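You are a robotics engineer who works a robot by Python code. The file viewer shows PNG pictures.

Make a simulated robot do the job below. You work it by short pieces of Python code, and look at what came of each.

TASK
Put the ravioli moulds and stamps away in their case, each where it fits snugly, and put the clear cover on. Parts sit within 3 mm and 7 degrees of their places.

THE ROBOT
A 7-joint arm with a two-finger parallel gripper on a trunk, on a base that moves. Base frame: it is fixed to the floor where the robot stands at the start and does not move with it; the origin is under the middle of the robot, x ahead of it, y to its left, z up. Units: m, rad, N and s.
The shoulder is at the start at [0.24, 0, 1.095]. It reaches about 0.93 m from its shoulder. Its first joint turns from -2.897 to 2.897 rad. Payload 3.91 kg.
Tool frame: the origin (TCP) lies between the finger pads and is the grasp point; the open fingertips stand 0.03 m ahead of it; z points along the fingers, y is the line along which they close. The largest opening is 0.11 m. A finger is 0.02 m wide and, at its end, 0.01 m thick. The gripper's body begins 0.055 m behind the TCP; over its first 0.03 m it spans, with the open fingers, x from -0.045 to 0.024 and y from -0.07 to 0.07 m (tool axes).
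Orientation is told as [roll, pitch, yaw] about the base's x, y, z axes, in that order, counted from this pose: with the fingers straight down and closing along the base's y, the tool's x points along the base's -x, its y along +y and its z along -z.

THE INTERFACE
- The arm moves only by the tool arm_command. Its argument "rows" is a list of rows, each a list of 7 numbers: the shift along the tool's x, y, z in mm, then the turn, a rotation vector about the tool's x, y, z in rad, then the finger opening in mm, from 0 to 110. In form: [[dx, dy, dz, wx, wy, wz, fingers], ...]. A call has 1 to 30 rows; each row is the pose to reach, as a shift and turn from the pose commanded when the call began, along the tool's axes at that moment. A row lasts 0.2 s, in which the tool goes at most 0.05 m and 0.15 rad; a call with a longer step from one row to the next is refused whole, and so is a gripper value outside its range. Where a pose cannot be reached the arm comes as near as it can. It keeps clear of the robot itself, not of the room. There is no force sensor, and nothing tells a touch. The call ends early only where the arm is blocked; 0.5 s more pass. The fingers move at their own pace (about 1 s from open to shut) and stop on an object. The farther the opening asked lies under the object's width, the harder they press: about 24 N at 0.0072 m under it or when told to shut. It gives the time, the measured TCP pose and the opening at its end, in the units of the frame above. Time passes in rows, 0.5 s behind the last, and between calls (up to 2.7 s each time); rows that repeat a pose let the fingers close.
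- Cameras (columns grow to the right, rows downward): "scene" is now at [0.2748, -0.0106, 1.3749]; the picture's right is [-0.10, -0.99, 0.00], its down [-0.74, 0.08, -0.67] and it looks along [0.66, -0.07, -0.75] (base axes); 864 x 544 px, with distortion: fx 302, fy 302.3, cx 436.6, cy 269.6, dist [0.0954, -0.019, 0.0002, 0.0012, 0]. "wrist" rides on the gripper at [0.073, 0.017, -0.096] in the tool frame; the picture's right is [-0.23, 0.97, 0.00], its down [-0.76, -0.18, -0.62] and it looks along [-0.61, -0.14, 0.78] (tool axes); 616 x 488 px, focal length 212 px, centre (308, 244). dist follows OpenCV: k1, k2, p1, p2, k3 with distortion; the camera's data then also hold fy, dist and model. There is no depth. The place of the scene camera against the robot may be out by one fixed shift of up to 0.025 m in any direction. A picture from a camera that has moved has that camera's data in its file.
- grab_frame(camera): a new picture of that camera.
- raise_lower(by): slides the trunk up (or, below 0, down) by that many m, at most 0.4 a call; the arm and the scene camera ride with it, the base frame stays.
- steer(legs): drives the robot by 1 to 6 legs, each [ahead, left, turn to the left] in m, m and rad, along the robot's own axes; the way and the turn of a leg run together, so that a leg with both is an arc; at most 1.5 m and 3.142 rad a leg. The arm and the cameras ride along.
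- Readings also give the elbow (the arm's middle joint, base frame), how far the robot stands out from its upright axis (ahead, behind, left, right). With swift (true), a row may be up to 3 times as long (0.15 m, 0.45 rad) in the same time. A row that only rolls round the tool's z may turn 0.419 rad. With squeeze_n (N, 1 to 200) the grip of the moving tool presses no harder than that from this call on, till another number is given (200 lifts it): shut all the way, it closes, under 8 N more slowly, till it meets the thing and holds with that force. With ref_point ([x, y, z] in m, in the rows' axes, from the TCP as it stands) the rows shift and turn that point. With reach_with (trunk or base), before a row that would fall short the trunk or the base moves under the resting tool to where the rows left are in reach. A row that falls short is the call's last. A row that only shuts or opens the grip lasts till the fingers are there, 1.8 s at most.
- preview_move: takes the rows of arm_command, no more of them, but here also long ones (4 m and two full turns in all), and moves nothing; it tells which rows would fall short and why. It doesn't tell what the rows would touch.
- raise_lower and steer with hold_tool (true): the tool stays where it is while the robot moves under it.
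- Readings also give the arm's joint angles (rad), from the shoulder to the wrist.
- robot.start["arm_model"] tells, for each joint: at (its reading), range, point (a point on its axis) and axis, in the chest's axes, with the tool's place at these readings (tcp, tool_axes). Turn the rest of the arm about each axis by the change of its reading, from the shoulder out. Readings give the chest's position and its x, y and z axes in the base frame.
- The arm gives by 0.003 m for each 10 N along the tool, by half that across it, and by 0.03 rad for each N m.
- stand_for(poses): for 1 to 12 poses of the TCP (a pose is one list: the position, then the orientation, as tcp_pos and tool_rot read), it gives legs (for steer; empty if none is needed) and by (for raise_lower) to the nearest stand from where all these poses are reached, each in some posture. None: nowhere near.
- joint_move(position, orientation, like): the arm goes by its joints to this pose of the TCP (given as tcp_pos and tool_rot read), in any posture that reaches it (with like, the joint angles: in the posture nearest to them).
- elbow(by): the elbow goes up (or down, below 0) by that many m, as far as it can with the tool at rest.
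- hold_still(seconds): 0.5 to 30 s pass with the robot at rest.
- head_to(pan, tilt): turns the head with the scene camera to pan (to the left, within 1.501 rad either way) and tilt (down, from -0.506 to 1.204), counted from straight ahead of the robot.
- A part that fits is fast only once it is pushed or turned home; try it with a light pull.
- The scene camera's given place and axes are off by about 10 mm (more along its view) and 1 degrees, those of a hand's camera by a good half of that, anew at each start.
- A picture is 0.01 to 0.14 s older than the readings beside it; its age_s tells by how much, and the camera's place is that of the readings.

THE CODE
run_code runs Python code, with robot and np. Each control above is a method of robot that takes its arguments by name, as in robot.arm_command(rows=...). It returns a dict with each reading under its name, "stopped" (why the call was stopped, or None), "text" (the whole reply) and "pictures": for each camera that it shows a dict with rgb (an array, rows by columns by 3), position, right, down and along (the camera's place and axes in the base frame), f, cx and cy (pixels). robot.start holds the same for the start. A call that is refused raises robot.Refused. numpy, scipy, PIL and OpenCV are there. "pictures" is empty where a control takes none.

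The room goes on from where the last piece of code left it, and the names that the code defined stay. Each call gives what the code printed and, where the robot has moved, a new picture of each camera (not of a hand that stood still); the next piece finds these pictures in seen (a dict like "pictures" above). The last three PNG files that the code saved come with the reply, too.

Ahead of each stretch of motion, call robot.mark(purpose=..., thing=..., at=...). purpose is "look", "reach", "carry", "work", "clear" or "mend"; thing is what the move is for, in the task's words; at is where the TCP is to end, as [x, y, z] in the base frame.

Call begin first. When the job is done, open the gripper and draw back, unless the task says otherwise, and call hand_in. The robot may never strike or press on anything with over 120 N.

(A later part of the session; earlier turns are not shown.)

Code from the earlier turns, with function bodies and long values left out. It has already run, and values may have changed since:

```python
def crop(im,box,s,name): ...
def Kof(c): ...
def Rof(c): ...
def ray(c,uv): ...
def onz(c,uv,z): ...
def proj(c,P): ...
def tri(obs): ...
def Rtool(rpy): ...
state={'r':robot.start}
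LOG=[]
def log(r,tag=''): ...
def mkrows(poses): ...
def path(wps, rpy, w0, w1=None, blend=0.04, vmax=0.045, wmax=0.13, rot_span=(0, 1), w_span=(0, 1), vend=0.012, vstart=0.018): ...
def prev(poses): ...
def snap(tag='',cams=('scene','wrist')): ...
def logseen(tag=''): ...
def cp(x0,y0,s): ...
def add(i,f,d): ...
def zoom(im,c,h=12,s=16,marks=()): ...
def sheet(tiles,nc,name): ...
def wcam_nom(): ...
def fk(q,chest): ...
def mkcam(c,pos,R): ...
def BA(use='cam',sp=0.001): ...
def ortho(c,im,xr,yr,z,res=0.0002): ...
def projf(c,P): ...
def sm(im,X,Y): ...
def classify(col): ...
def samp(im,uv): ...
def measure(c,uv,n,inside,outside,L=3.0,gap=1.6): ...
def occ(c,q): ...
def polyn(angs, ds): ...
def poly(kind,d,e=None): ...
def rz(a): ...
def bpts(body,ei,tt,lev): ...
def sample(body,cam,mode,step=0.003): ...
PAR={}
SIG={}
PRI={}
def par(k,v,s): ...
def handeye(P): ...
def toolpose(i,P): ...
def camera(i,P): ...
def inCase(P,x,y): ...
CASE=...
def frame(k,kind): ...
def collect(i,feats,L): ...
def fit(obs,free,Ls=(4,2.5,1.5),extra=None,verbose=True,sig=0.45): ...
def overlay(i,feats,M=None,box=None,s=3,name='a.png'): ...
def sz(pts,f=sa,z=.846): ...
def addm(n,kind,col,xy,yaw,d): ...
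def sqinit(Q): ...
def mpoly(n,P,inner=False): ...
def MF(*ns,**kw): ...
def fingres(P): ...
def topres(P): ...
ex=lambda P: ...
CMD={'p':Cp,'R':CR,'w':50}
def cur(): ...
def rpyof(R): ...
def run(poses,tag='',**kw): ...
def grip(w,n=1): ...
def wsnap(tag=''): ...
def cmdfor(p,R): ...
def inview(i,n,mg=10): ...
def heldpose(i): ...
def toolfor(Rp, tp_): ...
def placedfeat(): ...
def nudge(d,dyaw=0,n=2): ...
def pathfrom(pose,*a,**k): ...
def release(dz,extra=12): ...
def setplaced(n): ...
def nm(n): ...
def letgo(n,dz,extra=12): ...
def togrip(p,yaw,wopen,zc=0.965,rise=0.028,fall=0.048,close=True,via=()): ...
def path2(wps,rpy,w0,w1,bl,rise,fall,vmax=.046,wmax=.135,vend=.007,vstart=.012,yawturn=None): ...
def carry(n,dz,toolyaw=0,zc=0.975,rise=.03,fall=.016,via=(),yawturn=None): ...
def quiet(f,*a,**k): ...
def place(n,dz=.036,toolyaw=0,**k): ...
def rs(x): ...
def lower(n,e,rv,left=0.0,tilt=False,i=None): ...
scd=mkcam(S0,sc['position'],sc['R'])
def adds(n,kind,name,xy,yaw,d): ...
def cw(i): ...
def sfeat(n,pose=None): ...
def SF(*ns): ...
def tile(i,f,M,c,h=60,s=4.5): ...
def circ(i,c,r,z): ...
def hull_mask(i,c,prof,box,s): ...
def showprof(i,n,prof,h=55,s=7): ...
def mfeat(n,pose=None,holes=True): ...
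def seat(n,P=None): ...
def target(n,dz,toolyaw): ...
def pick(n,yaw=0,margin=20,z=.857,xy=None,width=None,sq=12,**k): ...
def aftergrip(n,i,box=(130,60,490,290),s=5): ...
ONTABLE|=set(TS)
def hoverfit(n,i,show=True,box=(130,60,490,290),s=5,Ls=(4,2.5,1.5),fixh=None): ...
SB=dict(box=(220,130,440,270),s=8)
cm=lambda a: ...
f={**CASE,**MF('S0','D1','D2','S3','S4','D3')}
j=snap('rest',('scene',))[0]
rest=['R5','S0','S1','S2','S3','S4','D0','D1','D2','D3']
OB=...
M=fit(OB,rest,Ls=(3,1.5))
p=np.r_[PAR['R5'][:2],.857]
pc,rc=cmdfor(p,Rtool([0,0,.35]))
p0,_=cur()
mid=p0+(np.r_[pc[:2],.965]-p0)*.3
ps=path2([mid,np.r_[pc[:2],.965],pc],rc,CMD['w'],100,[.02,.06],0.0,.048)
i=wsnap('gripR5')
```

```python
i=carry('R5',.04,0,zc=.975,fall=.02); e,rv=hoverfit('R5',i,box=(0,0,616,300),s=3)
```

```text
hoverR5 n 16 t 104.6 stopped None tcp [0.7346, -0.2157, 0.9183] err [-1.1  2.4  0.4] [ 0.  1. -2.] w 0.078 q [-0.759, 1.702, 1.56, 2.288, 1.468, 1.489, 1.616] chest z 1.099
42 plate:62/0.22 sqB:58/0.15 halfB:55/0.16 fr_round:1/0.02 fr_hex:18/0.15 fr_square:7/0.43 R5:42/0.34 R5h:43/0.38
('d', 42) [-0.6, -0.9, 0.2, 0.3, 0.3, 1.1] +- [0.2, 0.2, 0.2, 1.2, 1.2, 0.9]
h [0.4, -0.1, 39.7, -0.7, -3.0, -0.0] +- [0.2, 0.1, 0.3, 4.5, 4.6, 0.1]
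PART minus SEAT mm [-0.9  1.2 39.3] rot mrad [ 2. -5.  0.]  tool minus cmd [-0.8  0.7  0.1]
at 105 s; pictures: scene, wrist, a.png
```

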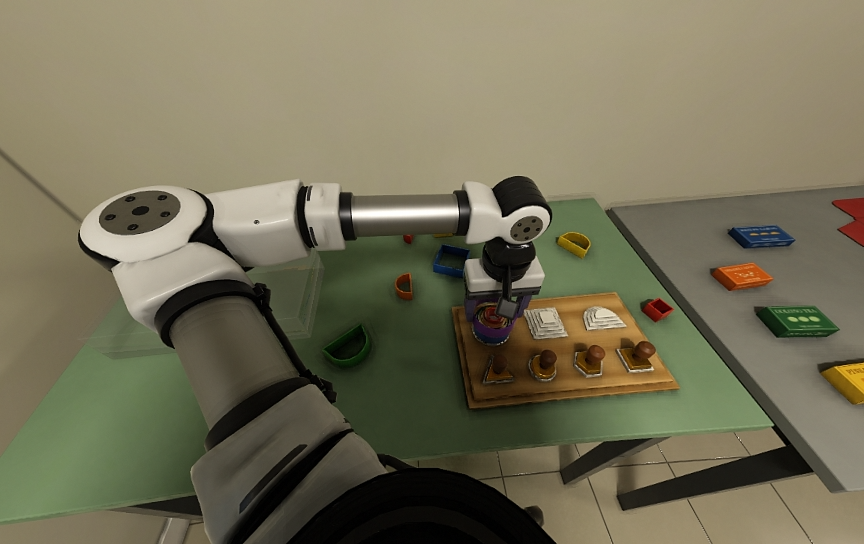

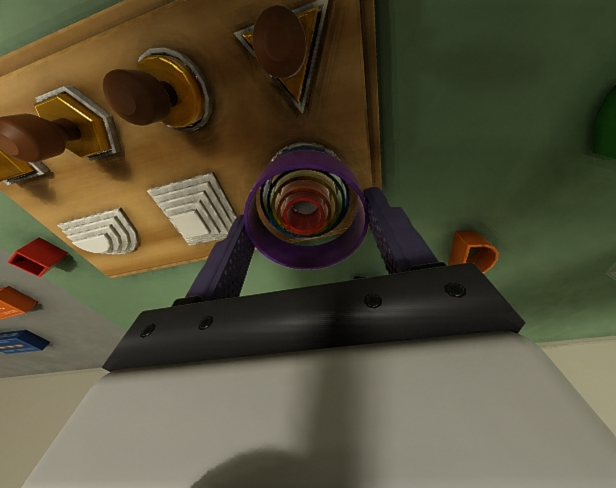

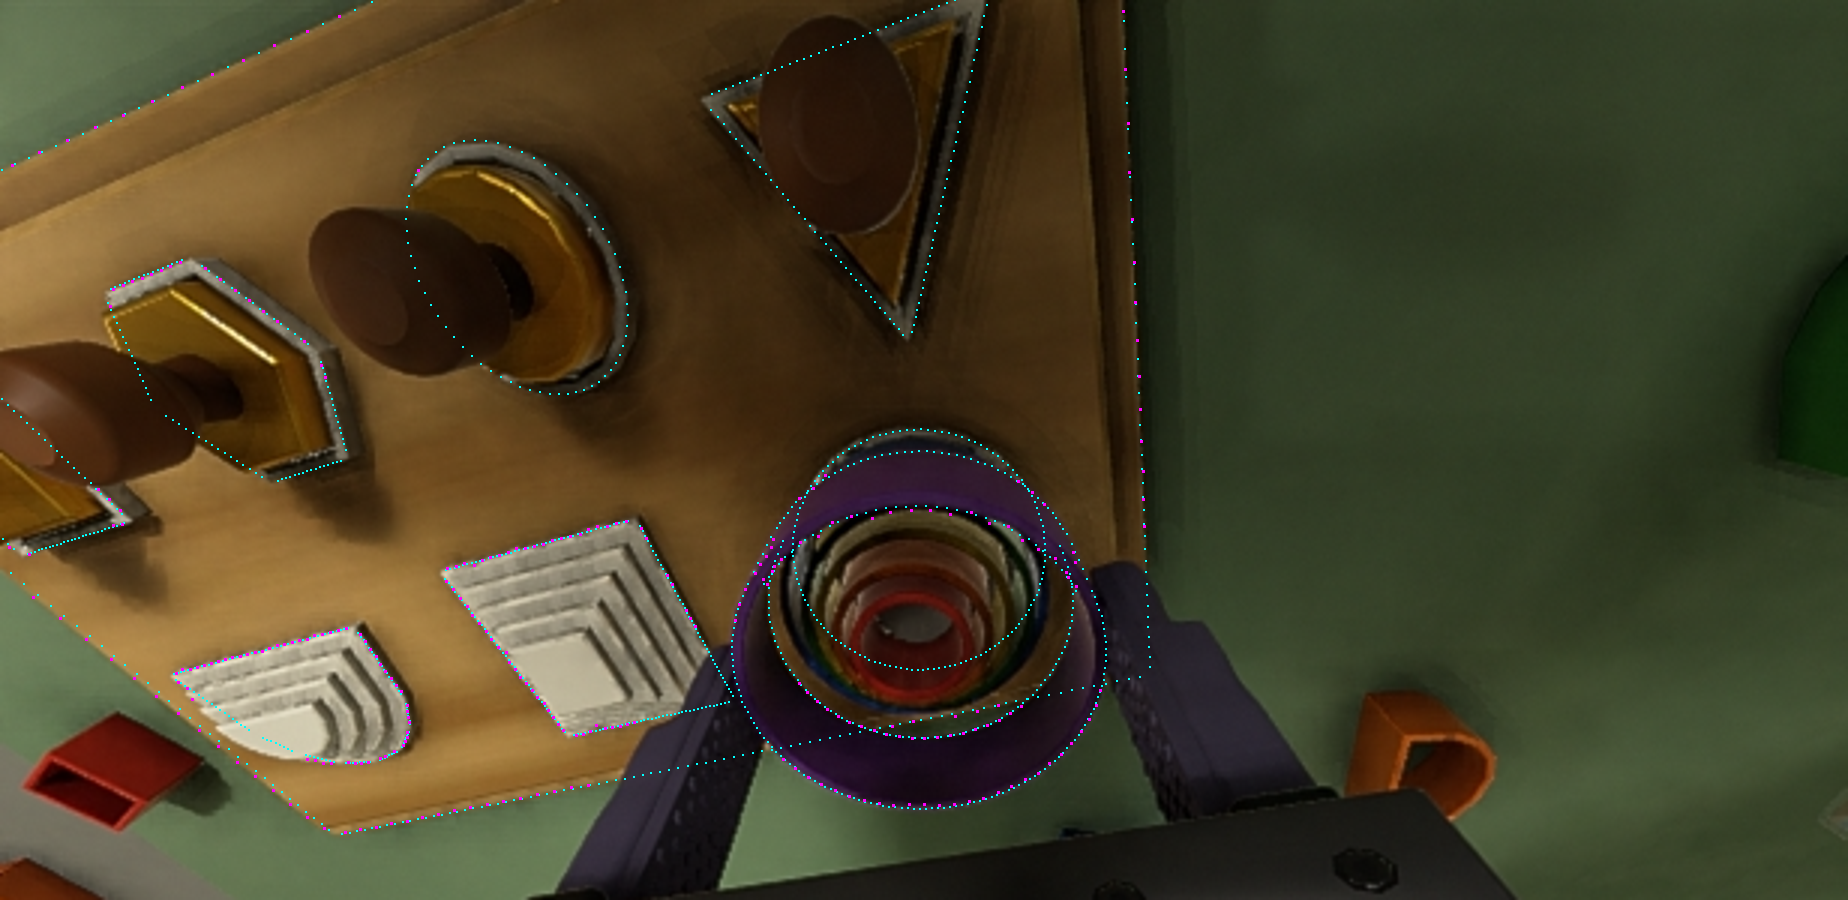

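```python
def measure(c,uv,n,inside,outside,L=3.0,gap=1.6):
    im=c.setdefault('f32',c['rgb'].astype(np.float32)); H,W=im.shape[:2]
    st=0.2; ts=np.arange(-L-gap-.61,L+gap+.61,st); tg=np.c_[-n[:,1],n[:,0]]
    pr=sum(samp(im,uv[:,None]+ts[None,:,None]*n[:,None]+k*tg[:,None]) for k in (-.8,0,.8))/3
    cl=classify(pr); g=int(round(gap/st)); h=3
    if inside=='bright':
        mn=pr.min(-1); top=np.where(cl=='white',mn,0).max(1,keepdims=True)
        ins=(cl=='white')&(mn>0.72*top)&(top>45); out=~ins&np.isin(cl,outside)&(mn<0.72*top)
    else: ins=np.isin(cl,inside); out=np.isin(cl,outside)
    grad=np.zeros(pr.shape[:2]); grad[:,h:-h]=np.linalg.norm(pr[:,2*h:]-pr[:,:-2*h],axis=-1)
    ok=np.zeros(pr.shape[:2],bool); ok[:,g:-g]=ins[:,:-2*g]&out[:,2*g:]; ok&=(np.abs(ts)<=L)[None]
    sc=np.where(ok,grad,0); j=sc.argmax(1); N=np.arange(len(uv)); good=sc[N,j]>10
    j=np.clip(j,g,len(ts)-g-1)
    ci=pr[N,j-g]; co=pr[N,j+g]; d=ci-co
    idx=j[:,None]+np.arange(-g,g+1)[None]; al=np.clip(((pr[N[:,None],idx]-co[:,None])*d[:,None]).sum(-1)/((d*d).sum(-1)[:,None]+1e-6),0,1)
    t=ts[j]-g*st+(al[:,1:]+al[:,:-1]).sum(1)/2*st
    good&=np.abs(t-ts[j])<0.8
    q=uv+t[:,None]*n; good&=(q[:,0]>3)&(q[:,0]<W-3)&(q[:,1]>3)&(q[:,1]<H-3)
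    if c['cam']=='wrist': good&=~occ(c,q)
    return q,good
e,rv=hoverfit('R5',42,show=False,Ls=(2.5,1.5))
if np.linalg.norm(e[:2]-[-.0009,.0012])<.0008:
    i=lower('R5',e,rv,left=-.0005); e,rv=hoverfit('R5',i,Ls=(3,2,1.5))
```

```text
42 plate:62/0.26 coneB:16/0.73 sqB:64/0.15 halfB:56/0.15 fr_tri:11/0.30 fr_round:16/0.31 fr_hex:26/0.18 fr_square:10/0.36 R5:42/0.36 R5h:43/0.38
('d', 42) [-0.6, -0.8, 0.3, -0.0, 0.3, 0.6] +- [0.1, 0.1, 0.2, 1.1, 1.2, 0.6]
h [0.4, -0.2, 39.6, -0.5, 0.4, -0.0] +- [0.2, 0.1, 0.3, 4.5, 4.9, 0.1]
PART minus SEAT mm [-0.9  1.2 39.4] rot mrad [ 1. -1. -0.]  tool minus cmd [-0.8  0.8  0.2]
seatR5 n 5 t 106.0 stopped None tcp [0.7362, -0.2186, 0.8796] err [0.2 0.1 1.6] [ 0.  1. -2.] w 0.078 q [-0.745, 1.66, 1.658, 2.285, 1.564, 1.443, 1.607] chest z 1.099
43 plate:37/0.13 coneB:1/1.28 sqB:50/0.22 halfB:52/0.13 fr_tri:6/0.31 fr_round:15/0.47 fr_hex:12/0.23 R5:18/0.16 R5h:11/0.71
('d', 43) [1.2, -0.3, -0.8, -0.9, 0.5, 0.9] +- [0.1, 0.1, 0.1, 1.0, 1.3, 0.7]
h [0.6, -0.0, 39.4, -1.3, -1.6, 0.0] +- [0.3, 0.2, 0.3, 5.3, 8.1, 0.1]
PART minus SEAT mm [ 0.6 -0.6  0.5] rot mrad [-1. -4. -0.]  tool minus cmd [ 0.6 -0.5  1. ]
at 106 s; pictures: scene, wrist, a.png
```

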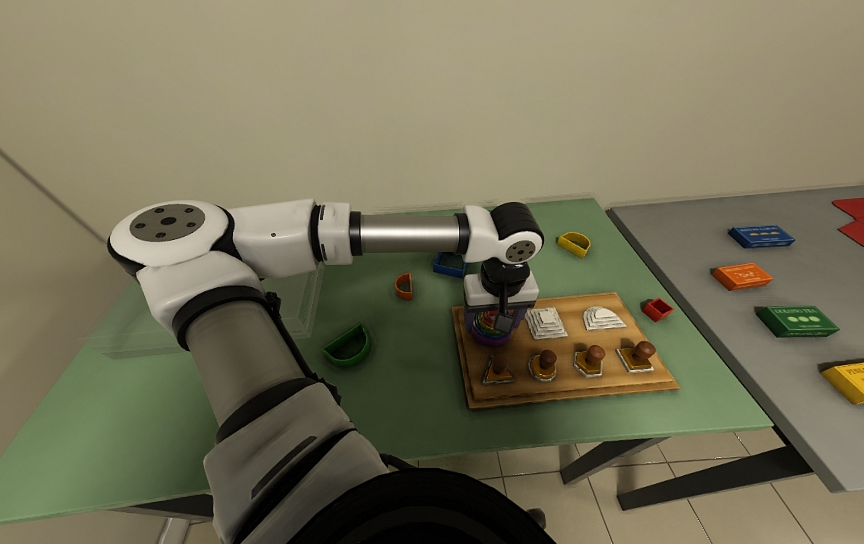

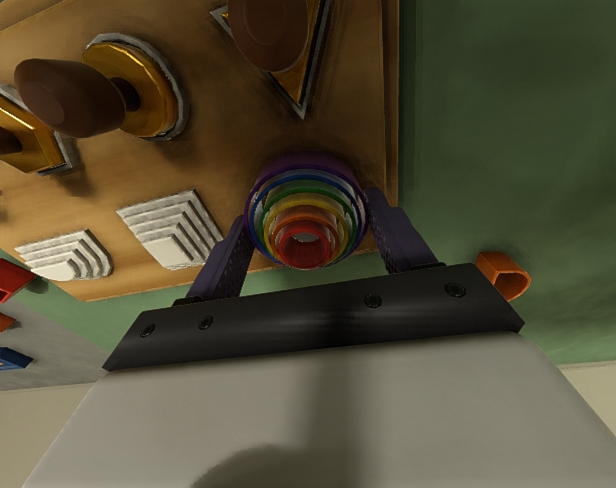

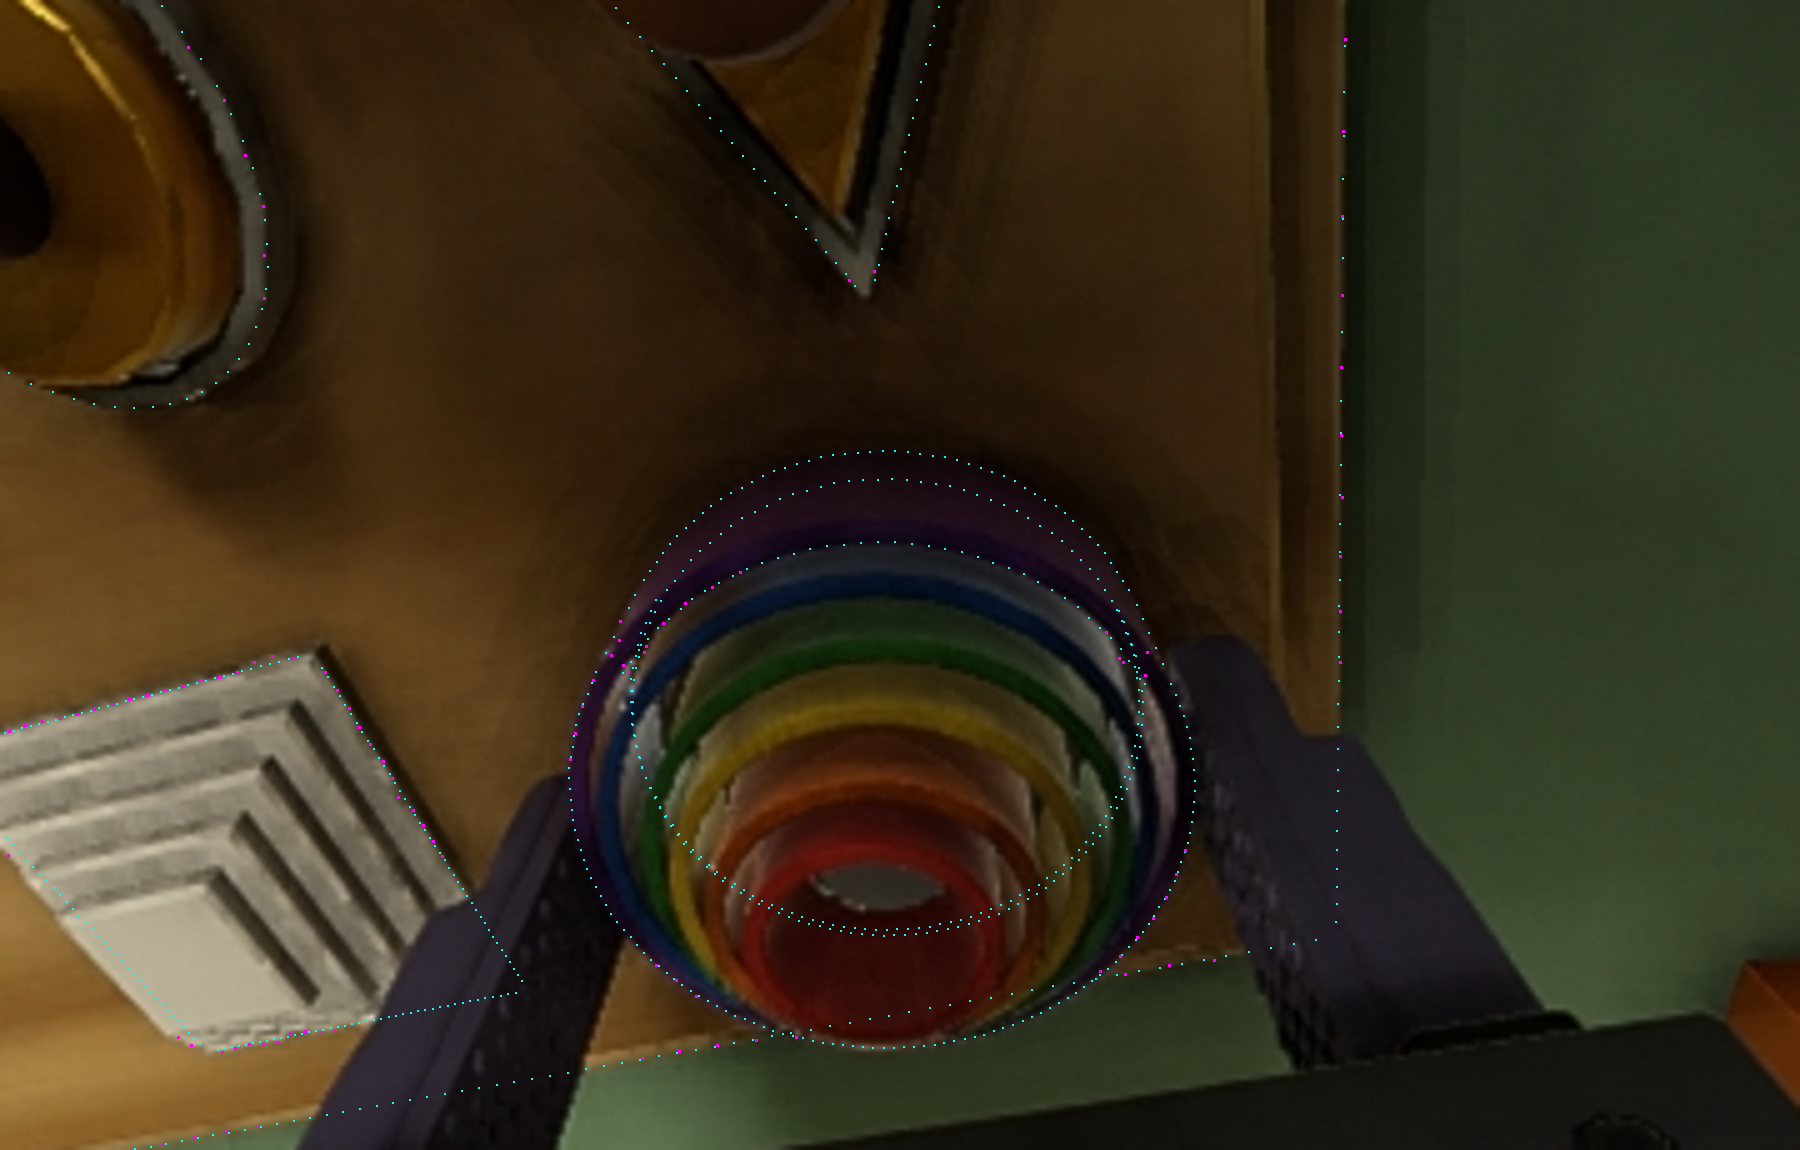

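```python
letgo('R5',0)
i=pick('S0',yaw=PAR['S0'][2],rise=.052); aftergrip('S0',i,**SB)
```

```text
openR5 n 1 t 106.7 stopped None tcp [0.7362, -0.2185, 0.8798] err [0.2 0.2 1.8] [ 0.  1. -2.] w 0.0902 q [-0.745, 1.66, 1.658, 2.285, 1.564, 1.443, 1.607] chest z 1.099
gripS0 n 15 t 111.4 stopped None tcp [0.7519, -0.5523, 0.86] err [-1.1  0.1  3.5] [-1.  1. -3.] w 0.0304 q [0.23, 1.644, 1.747, 1.428, 1.475, 1.408, 1.121] chest z 1.099
44 S0:24/0.15 S0h:15/0.19 sqB:33/0.14 halfB:46/0.08 fr_square:17/0.15
('d', 44) [0.7, -0.4, 0.1, -0.8, 0.4, 1.0] +- [0.2, 0.2, 0.3, 1.2, 1.5, 1.1]
S0 [752.8, -552.4, 382.9] +- [0.2, 0.3, 12.5]
S0_d [15.3] +- [0.1]
in hand [-0.9 -0.1 39.5  0.   0.   0. ] yaw 0.007
at 111 s; pictures: scene, wrist, a.png
```

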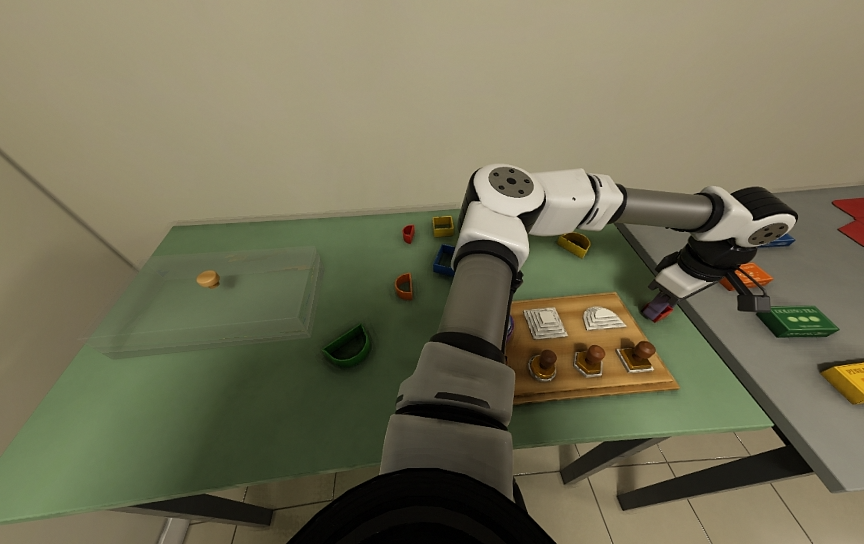

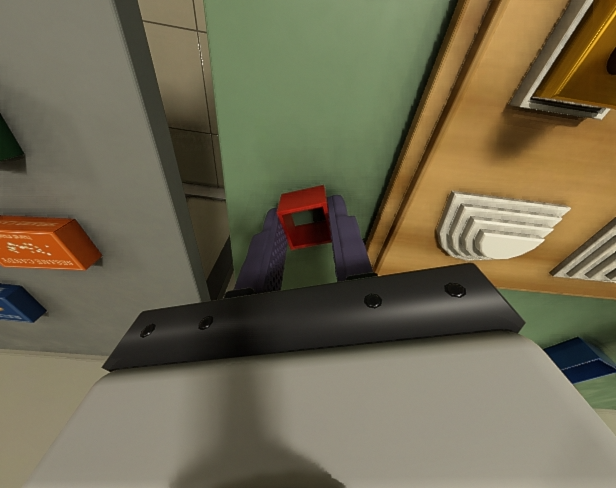

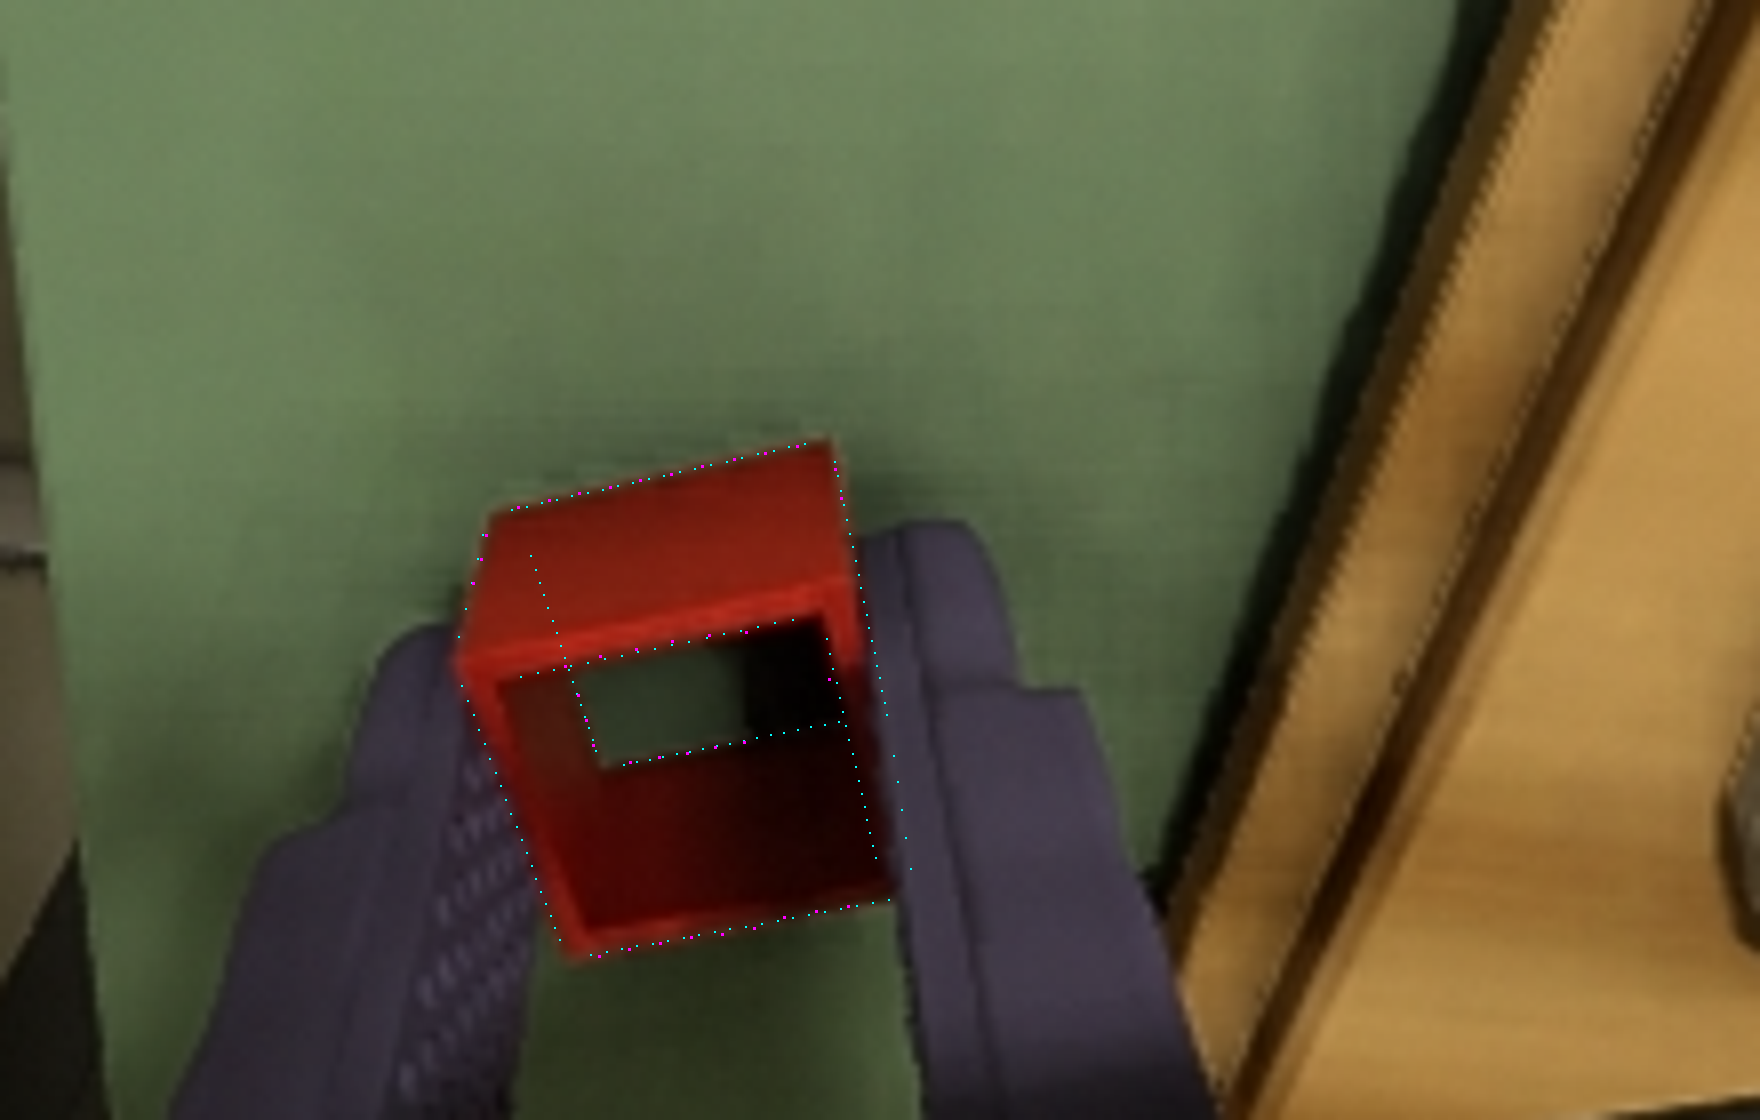

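```python
def place(n,dz=.036,toolyaw=0,view={},**k):
    i=carry(n,dz,toolyaw,**k)
    if i is None: return None,None
    e,rv=hoverfit(n,i,show=False,Ls=(3,2,1.5))
    slip=np.abs(PAR['h']-PRI['h'])
    if np.linalg.norm(e[:2])>.004 or slip[:3].max()>.001 or slip[3:].max()>.02 or abs(e[2]-dz)>.003 or abs(rv[2])>.03:
        print('HOLD'); hoverfit(n,i,**view); return e,rv
    i=lower(n,e,rv,left=-.0005); return hoverfit(n,i,Ls=(3,2,1.5),**view)
e,rv=place('S0',dz=.013,zc=.95,rise=.035)
```

```text
hoverS0 n 11 t 114.0 stopped None tcp [0.7367, -0.3245, 0.9116] err [ 0.6 -1.2  0.6] [ 0. -4. -2.] w 0.0304 q [-0.422, 1.738, 1.62, 2.112, 1.456, 1.447, 1.45] chest z 1.099
45 plate:60/0.23 coneB:1/1.52 sqB:56/0.24 halfB:66/0.19 fr_tri:7/0.59 fr_round:14/0.31 fr_hex:27/0.20 fr_square:31/0.22 S0:24/0.12 S0h:19/0.33
('d', 45) [-0.6, -0.7, 0.5, -0.7, -0.0, 0.2] +- [0.1, 0.1, 0.1, 0.7, 1.2, 0.6]
h [-1.1, 0.0, 39.6, -0.8, -7.3, -3.2] +- [0.2, 0.2, 0.4, 5.6, 6.5, 11.6]
PART minus SEAT mm [ 0.1 -1.  13.2] rot mrad [  1. -13.  -3.]  tool minus cmd [ 0.2 -1.7  0.8]
seatS0 n 3 t 114.9 stopped None tcp [0.736, -0.3232, 0.8986] err [ 0.2 -0.4  1.2] [ 1. -3. -1.] w 0.0305 q [-0.422, 1.726, 1.646, 2.117, 1.484, 1.431, 1.443] chest z 1.099
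46 plate:59/0.30 coneB:1/0.07 sqB:47/0.19 halfB:66/0.15 fr_tri:6/0.39 fr_round:14/0.49 fr_hex:28/0.18 fr_square:31/0.09 S0:24/0.23 S0h:18/0.36
('d', 46) [0.5, -0.1, 1.7, -1.2, -3.1, 0.7] +- [0.1, 0.1, 0.1, 0.6, 1.2, 0.6]
h [-0.8, 0.2, 39.3, -0.3, -8.2, 3.7] +- [0.3, 0.2, 0.4, 5.6, 7.0, 12.2]
PART minus SEAT mm [-0.8  0.9  1.8] rot mrad [  0. -14.   5.]  tool minus cmd [-0.2 -0.4  2.8]
at 115 s; pictures: scene, wrist, a.png
```

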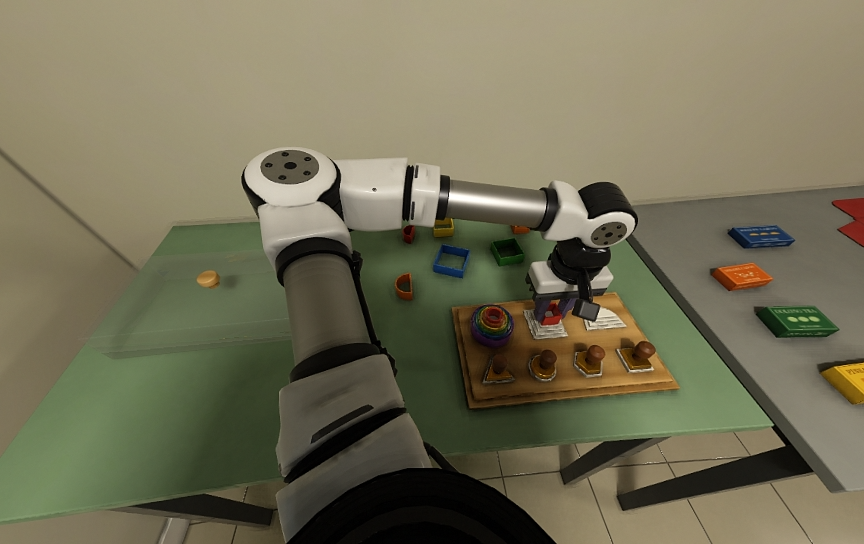

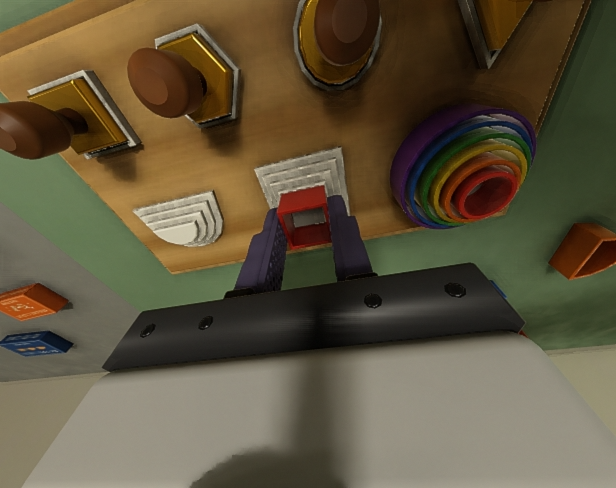

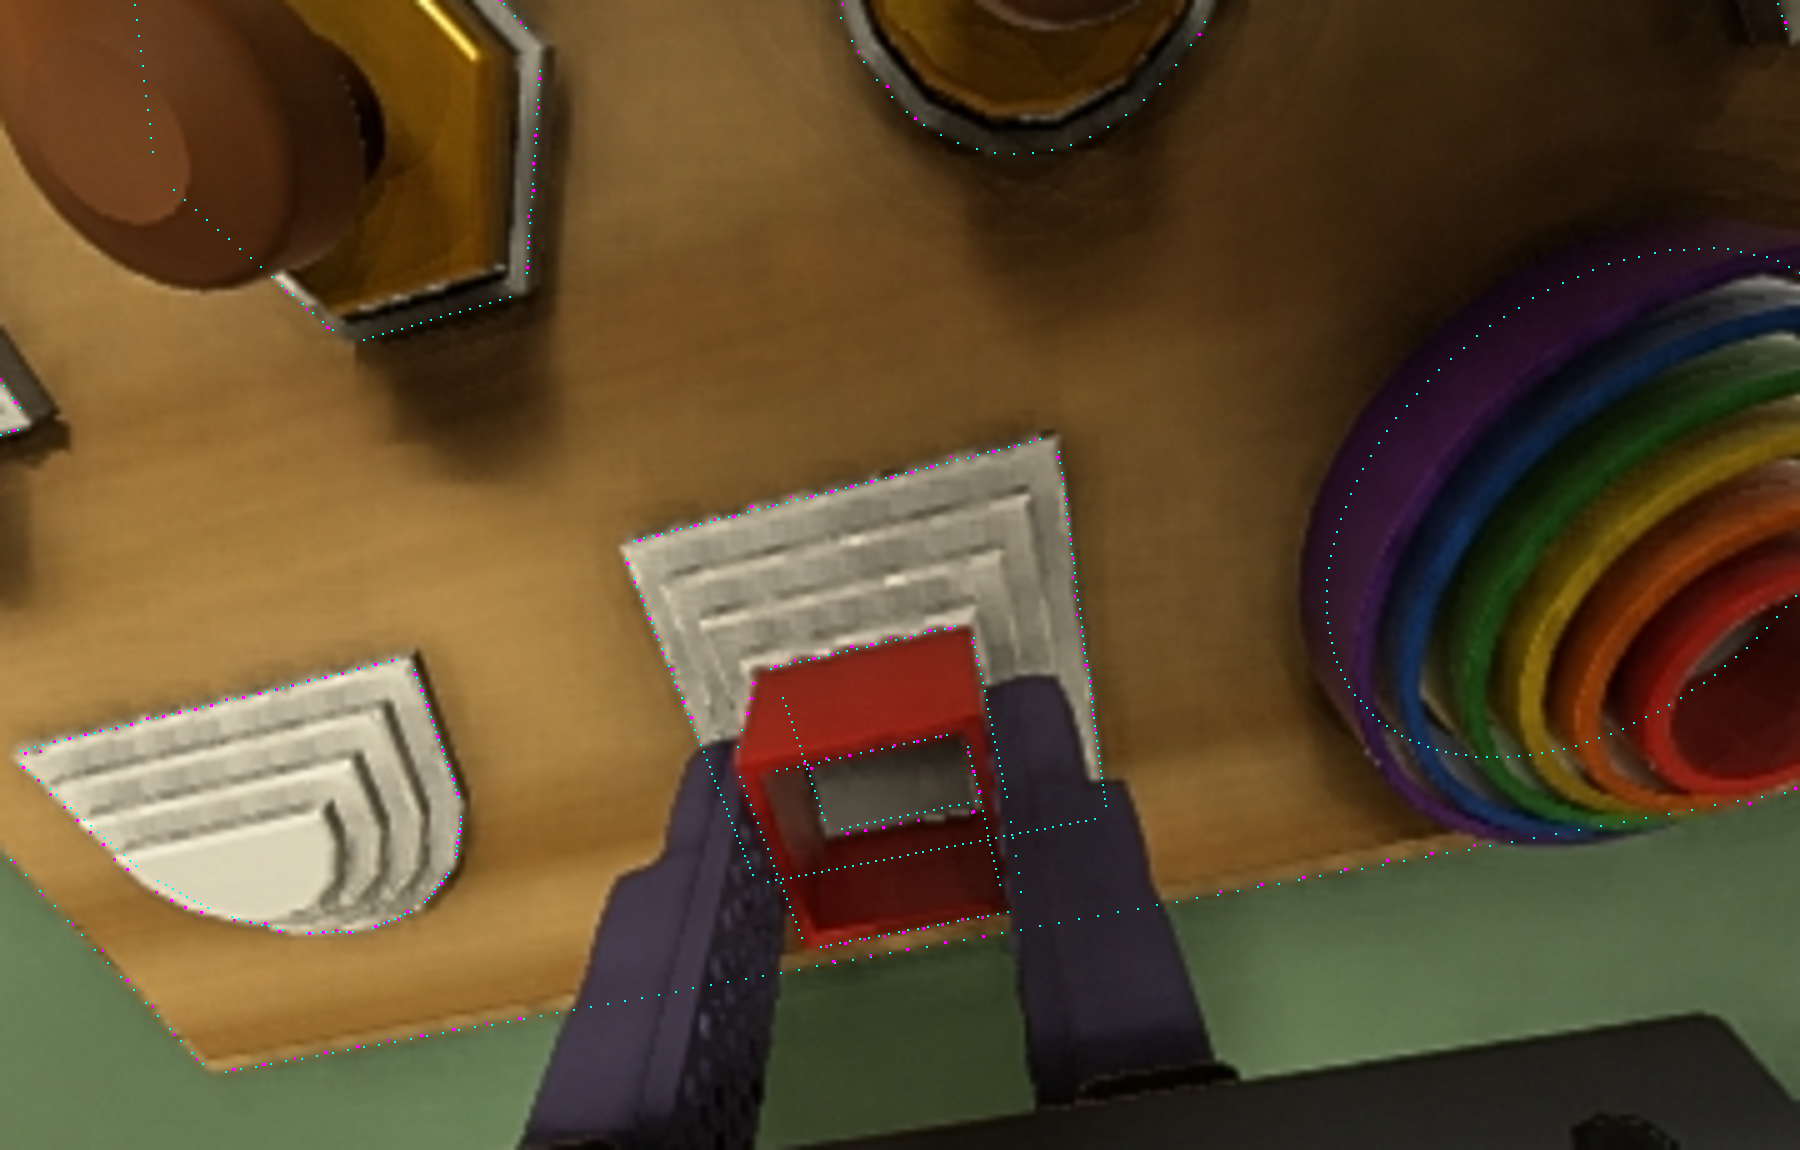

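```python
def release(dz,extra=12,dxy=(0,0)):
    p0,R_=cur(); w=state['r']['gripper_width']*1000+extra; p=p0+[dxy[0],dxy[1],-dz]
    return ([(p,R_,0)] if dz>0 else [])+[(p,R_,w)]
def letgo(n,dz,extra=12,dxy=(0,0)):
    robot.mark(purpose='clear',thing=nm(n),at=CMD['p'].tolist())
    r=run(release(dz,extra,dxy),'open'+n); setplaced(n); return r
letgo('S0',.0008,dxy=(.0004,-.0005))
i=pick('S1',yaw=PAR['S1'][2],rise=.03,zc=.955,z=.856); aftergrip('S1',i,**SB)
```

```text
openS0 n 2 t 115.8 stopped None tcp [0.7342, -0.3235, 0.8973] err [-2.  -0.2  0.7] [-1. -3. -1.] w 0.0423 q [-0.419, 1.723, 1.649, 2.117, 1.485, 1.429, 1.442] chest z 1.0989
gripS1 n 14 t 120.1 stopped None tcp [1.0385, -0.362, 0.8568] err [-2.5  0.5  1.3] [-3.  3. -0.] w 0.04 q [0.059, 1.559, 1.693, 0.717, 1.485, 1.48, 2.354] chest z 1.099
47 S1:36/0.09 S1h:20/0.06 D2:47/0.32 D2h:25/0.35
('d', 47) [0.1, 0.9, -0.2, -0.6, 0.8, -0.2] +- [0.6, 0.6, 0.4, 1.6, 1.7, 1.8]
S1 [1040.7, -361.3, 17.4] +- [0.7, 0.6, 6.7]
S1_d [20.4] +- [0.1]
D2 [950.5, -468.9, -959.4] +- [0.6, 0.7, 4.8]
in hand [-1.9  0.  36.9  0.   0.   0. ] yaw 0.006
at 120 s; pictures: scene, wrist, a.png
```

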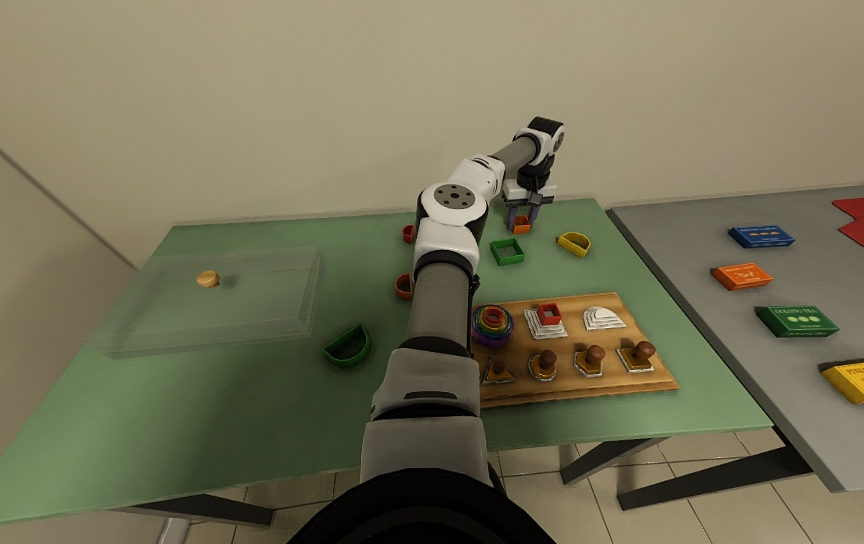

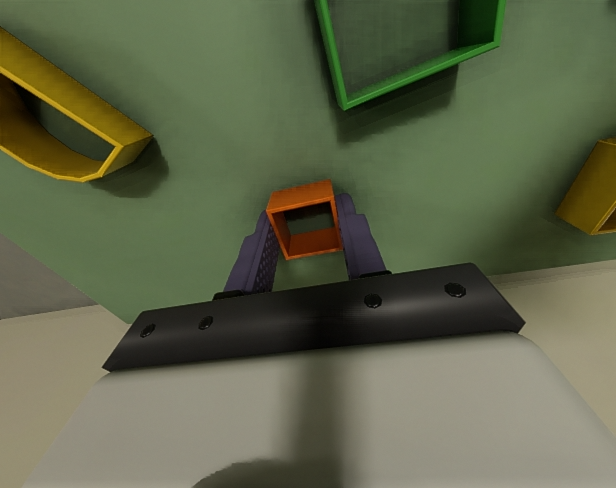

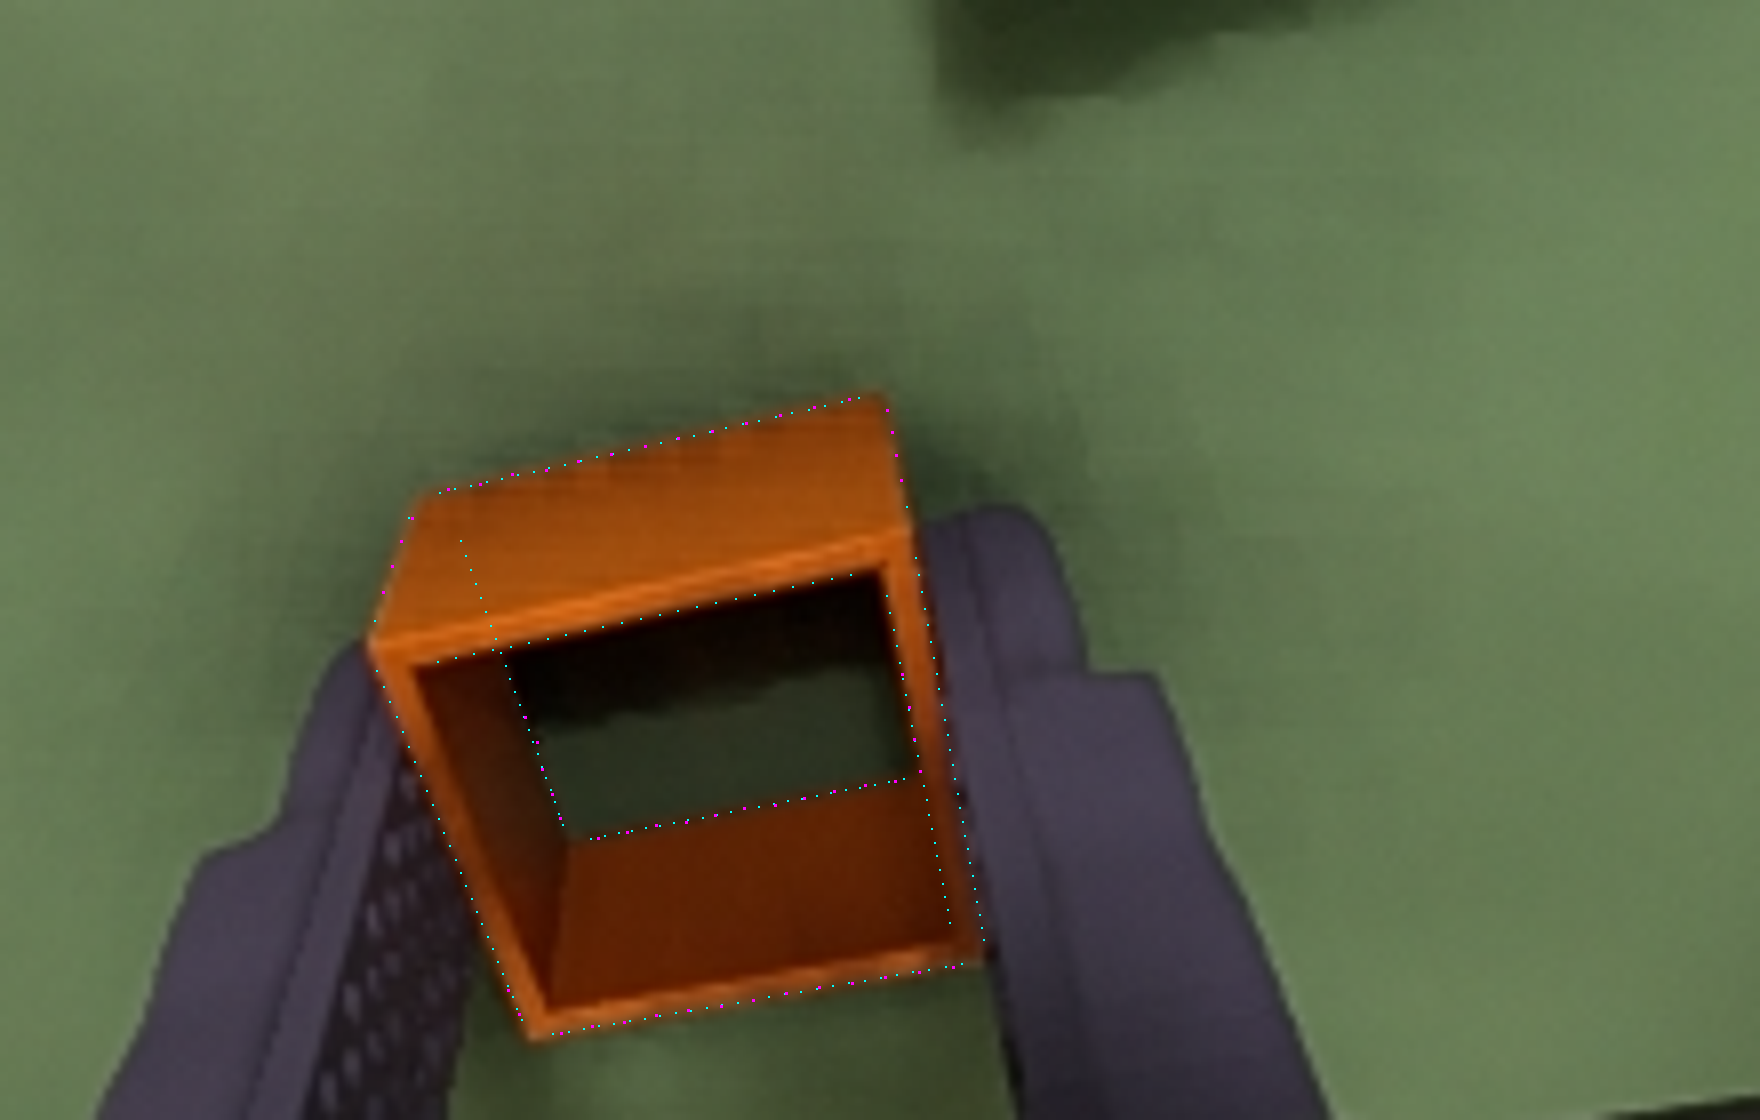

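```python
e,rv=place('S1',dz=.037,zc=.96,rise=.035)
```

```text
hoverS1 n 13 t 123.2 stopped None tcp [0.7356, -0.3227, 0.929] err [0.5 0.6 1.6] [ 1.  3. -1.] w 0.0399 q [-0.435, 1.759, 1.581, 2.117, 1.414, 1.463, 1.456] chest z 1.099
48 plate:69/0.19 coneB:1/1.89 sqB:51/0.21 halfB:66/0.13 fr_tri:8/0.80 fr_round:19/0.32 fr_hex:28/0.16 fr_square:32/0.24 S1:27/0.12 S1h:25/0.19
('d', 48) [-0.2, -0.3, 0.7, -1.7, -0.4, 0.4] +- [0.1, 0.1, 0.1, 0.7, 1.2, 0.6]
h [-2.2, -0.1, 37.0, -1.0, -9.2, -0.8] +- [0.3, 0.1, 0.3, 5.0, 5.7, 6.8]
PART minus SEAT mm [-1.  -0.  38.5] rot mrad [-1. -9. -2.]  tool minus cmd [-0.8 -0.4  2.1]
seatS1 n 5 t 124.5 stopped None tcp [0.736, -0.3242, 0.8925] err [ 0.5 -1.   4.1] [ 1.  3. -3.] w 0.0399 q [-0.419, 1.716, 1.663, 2.114, 1.494, 1.417, 1.447] chest z 1.0992
49 plate:52/0.20 coneB:2/1.34 sqB:38/0.22 halfB:61/0.11 fr_tri:6/0.51 fr_round:12/0.45 fr_hex:27/0.18 fr_square:32/0.11 S1:36/0.41 S1h:5/0.15
('d', 49) [-0.4, -0.8, -0.6, -1.6, -0.3, -0.3] +- [0.1, 0.1, 0.1, 0.6, 1.2, 0.6]
h [-1.9, 0.2, 36.6, -1.1, -0.7, 2.8] +- [0.2, 0.2, 0.4, 5.6, 9.8, 8.4]
PART minus SEAT mm [-0.6 -0.2  0.9] rot mrad [-1. -1.  1.]  tool minus cmd [-0.6 -0.9  3.1]
at 124 s; pictures: scene, wrist, a.png
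```

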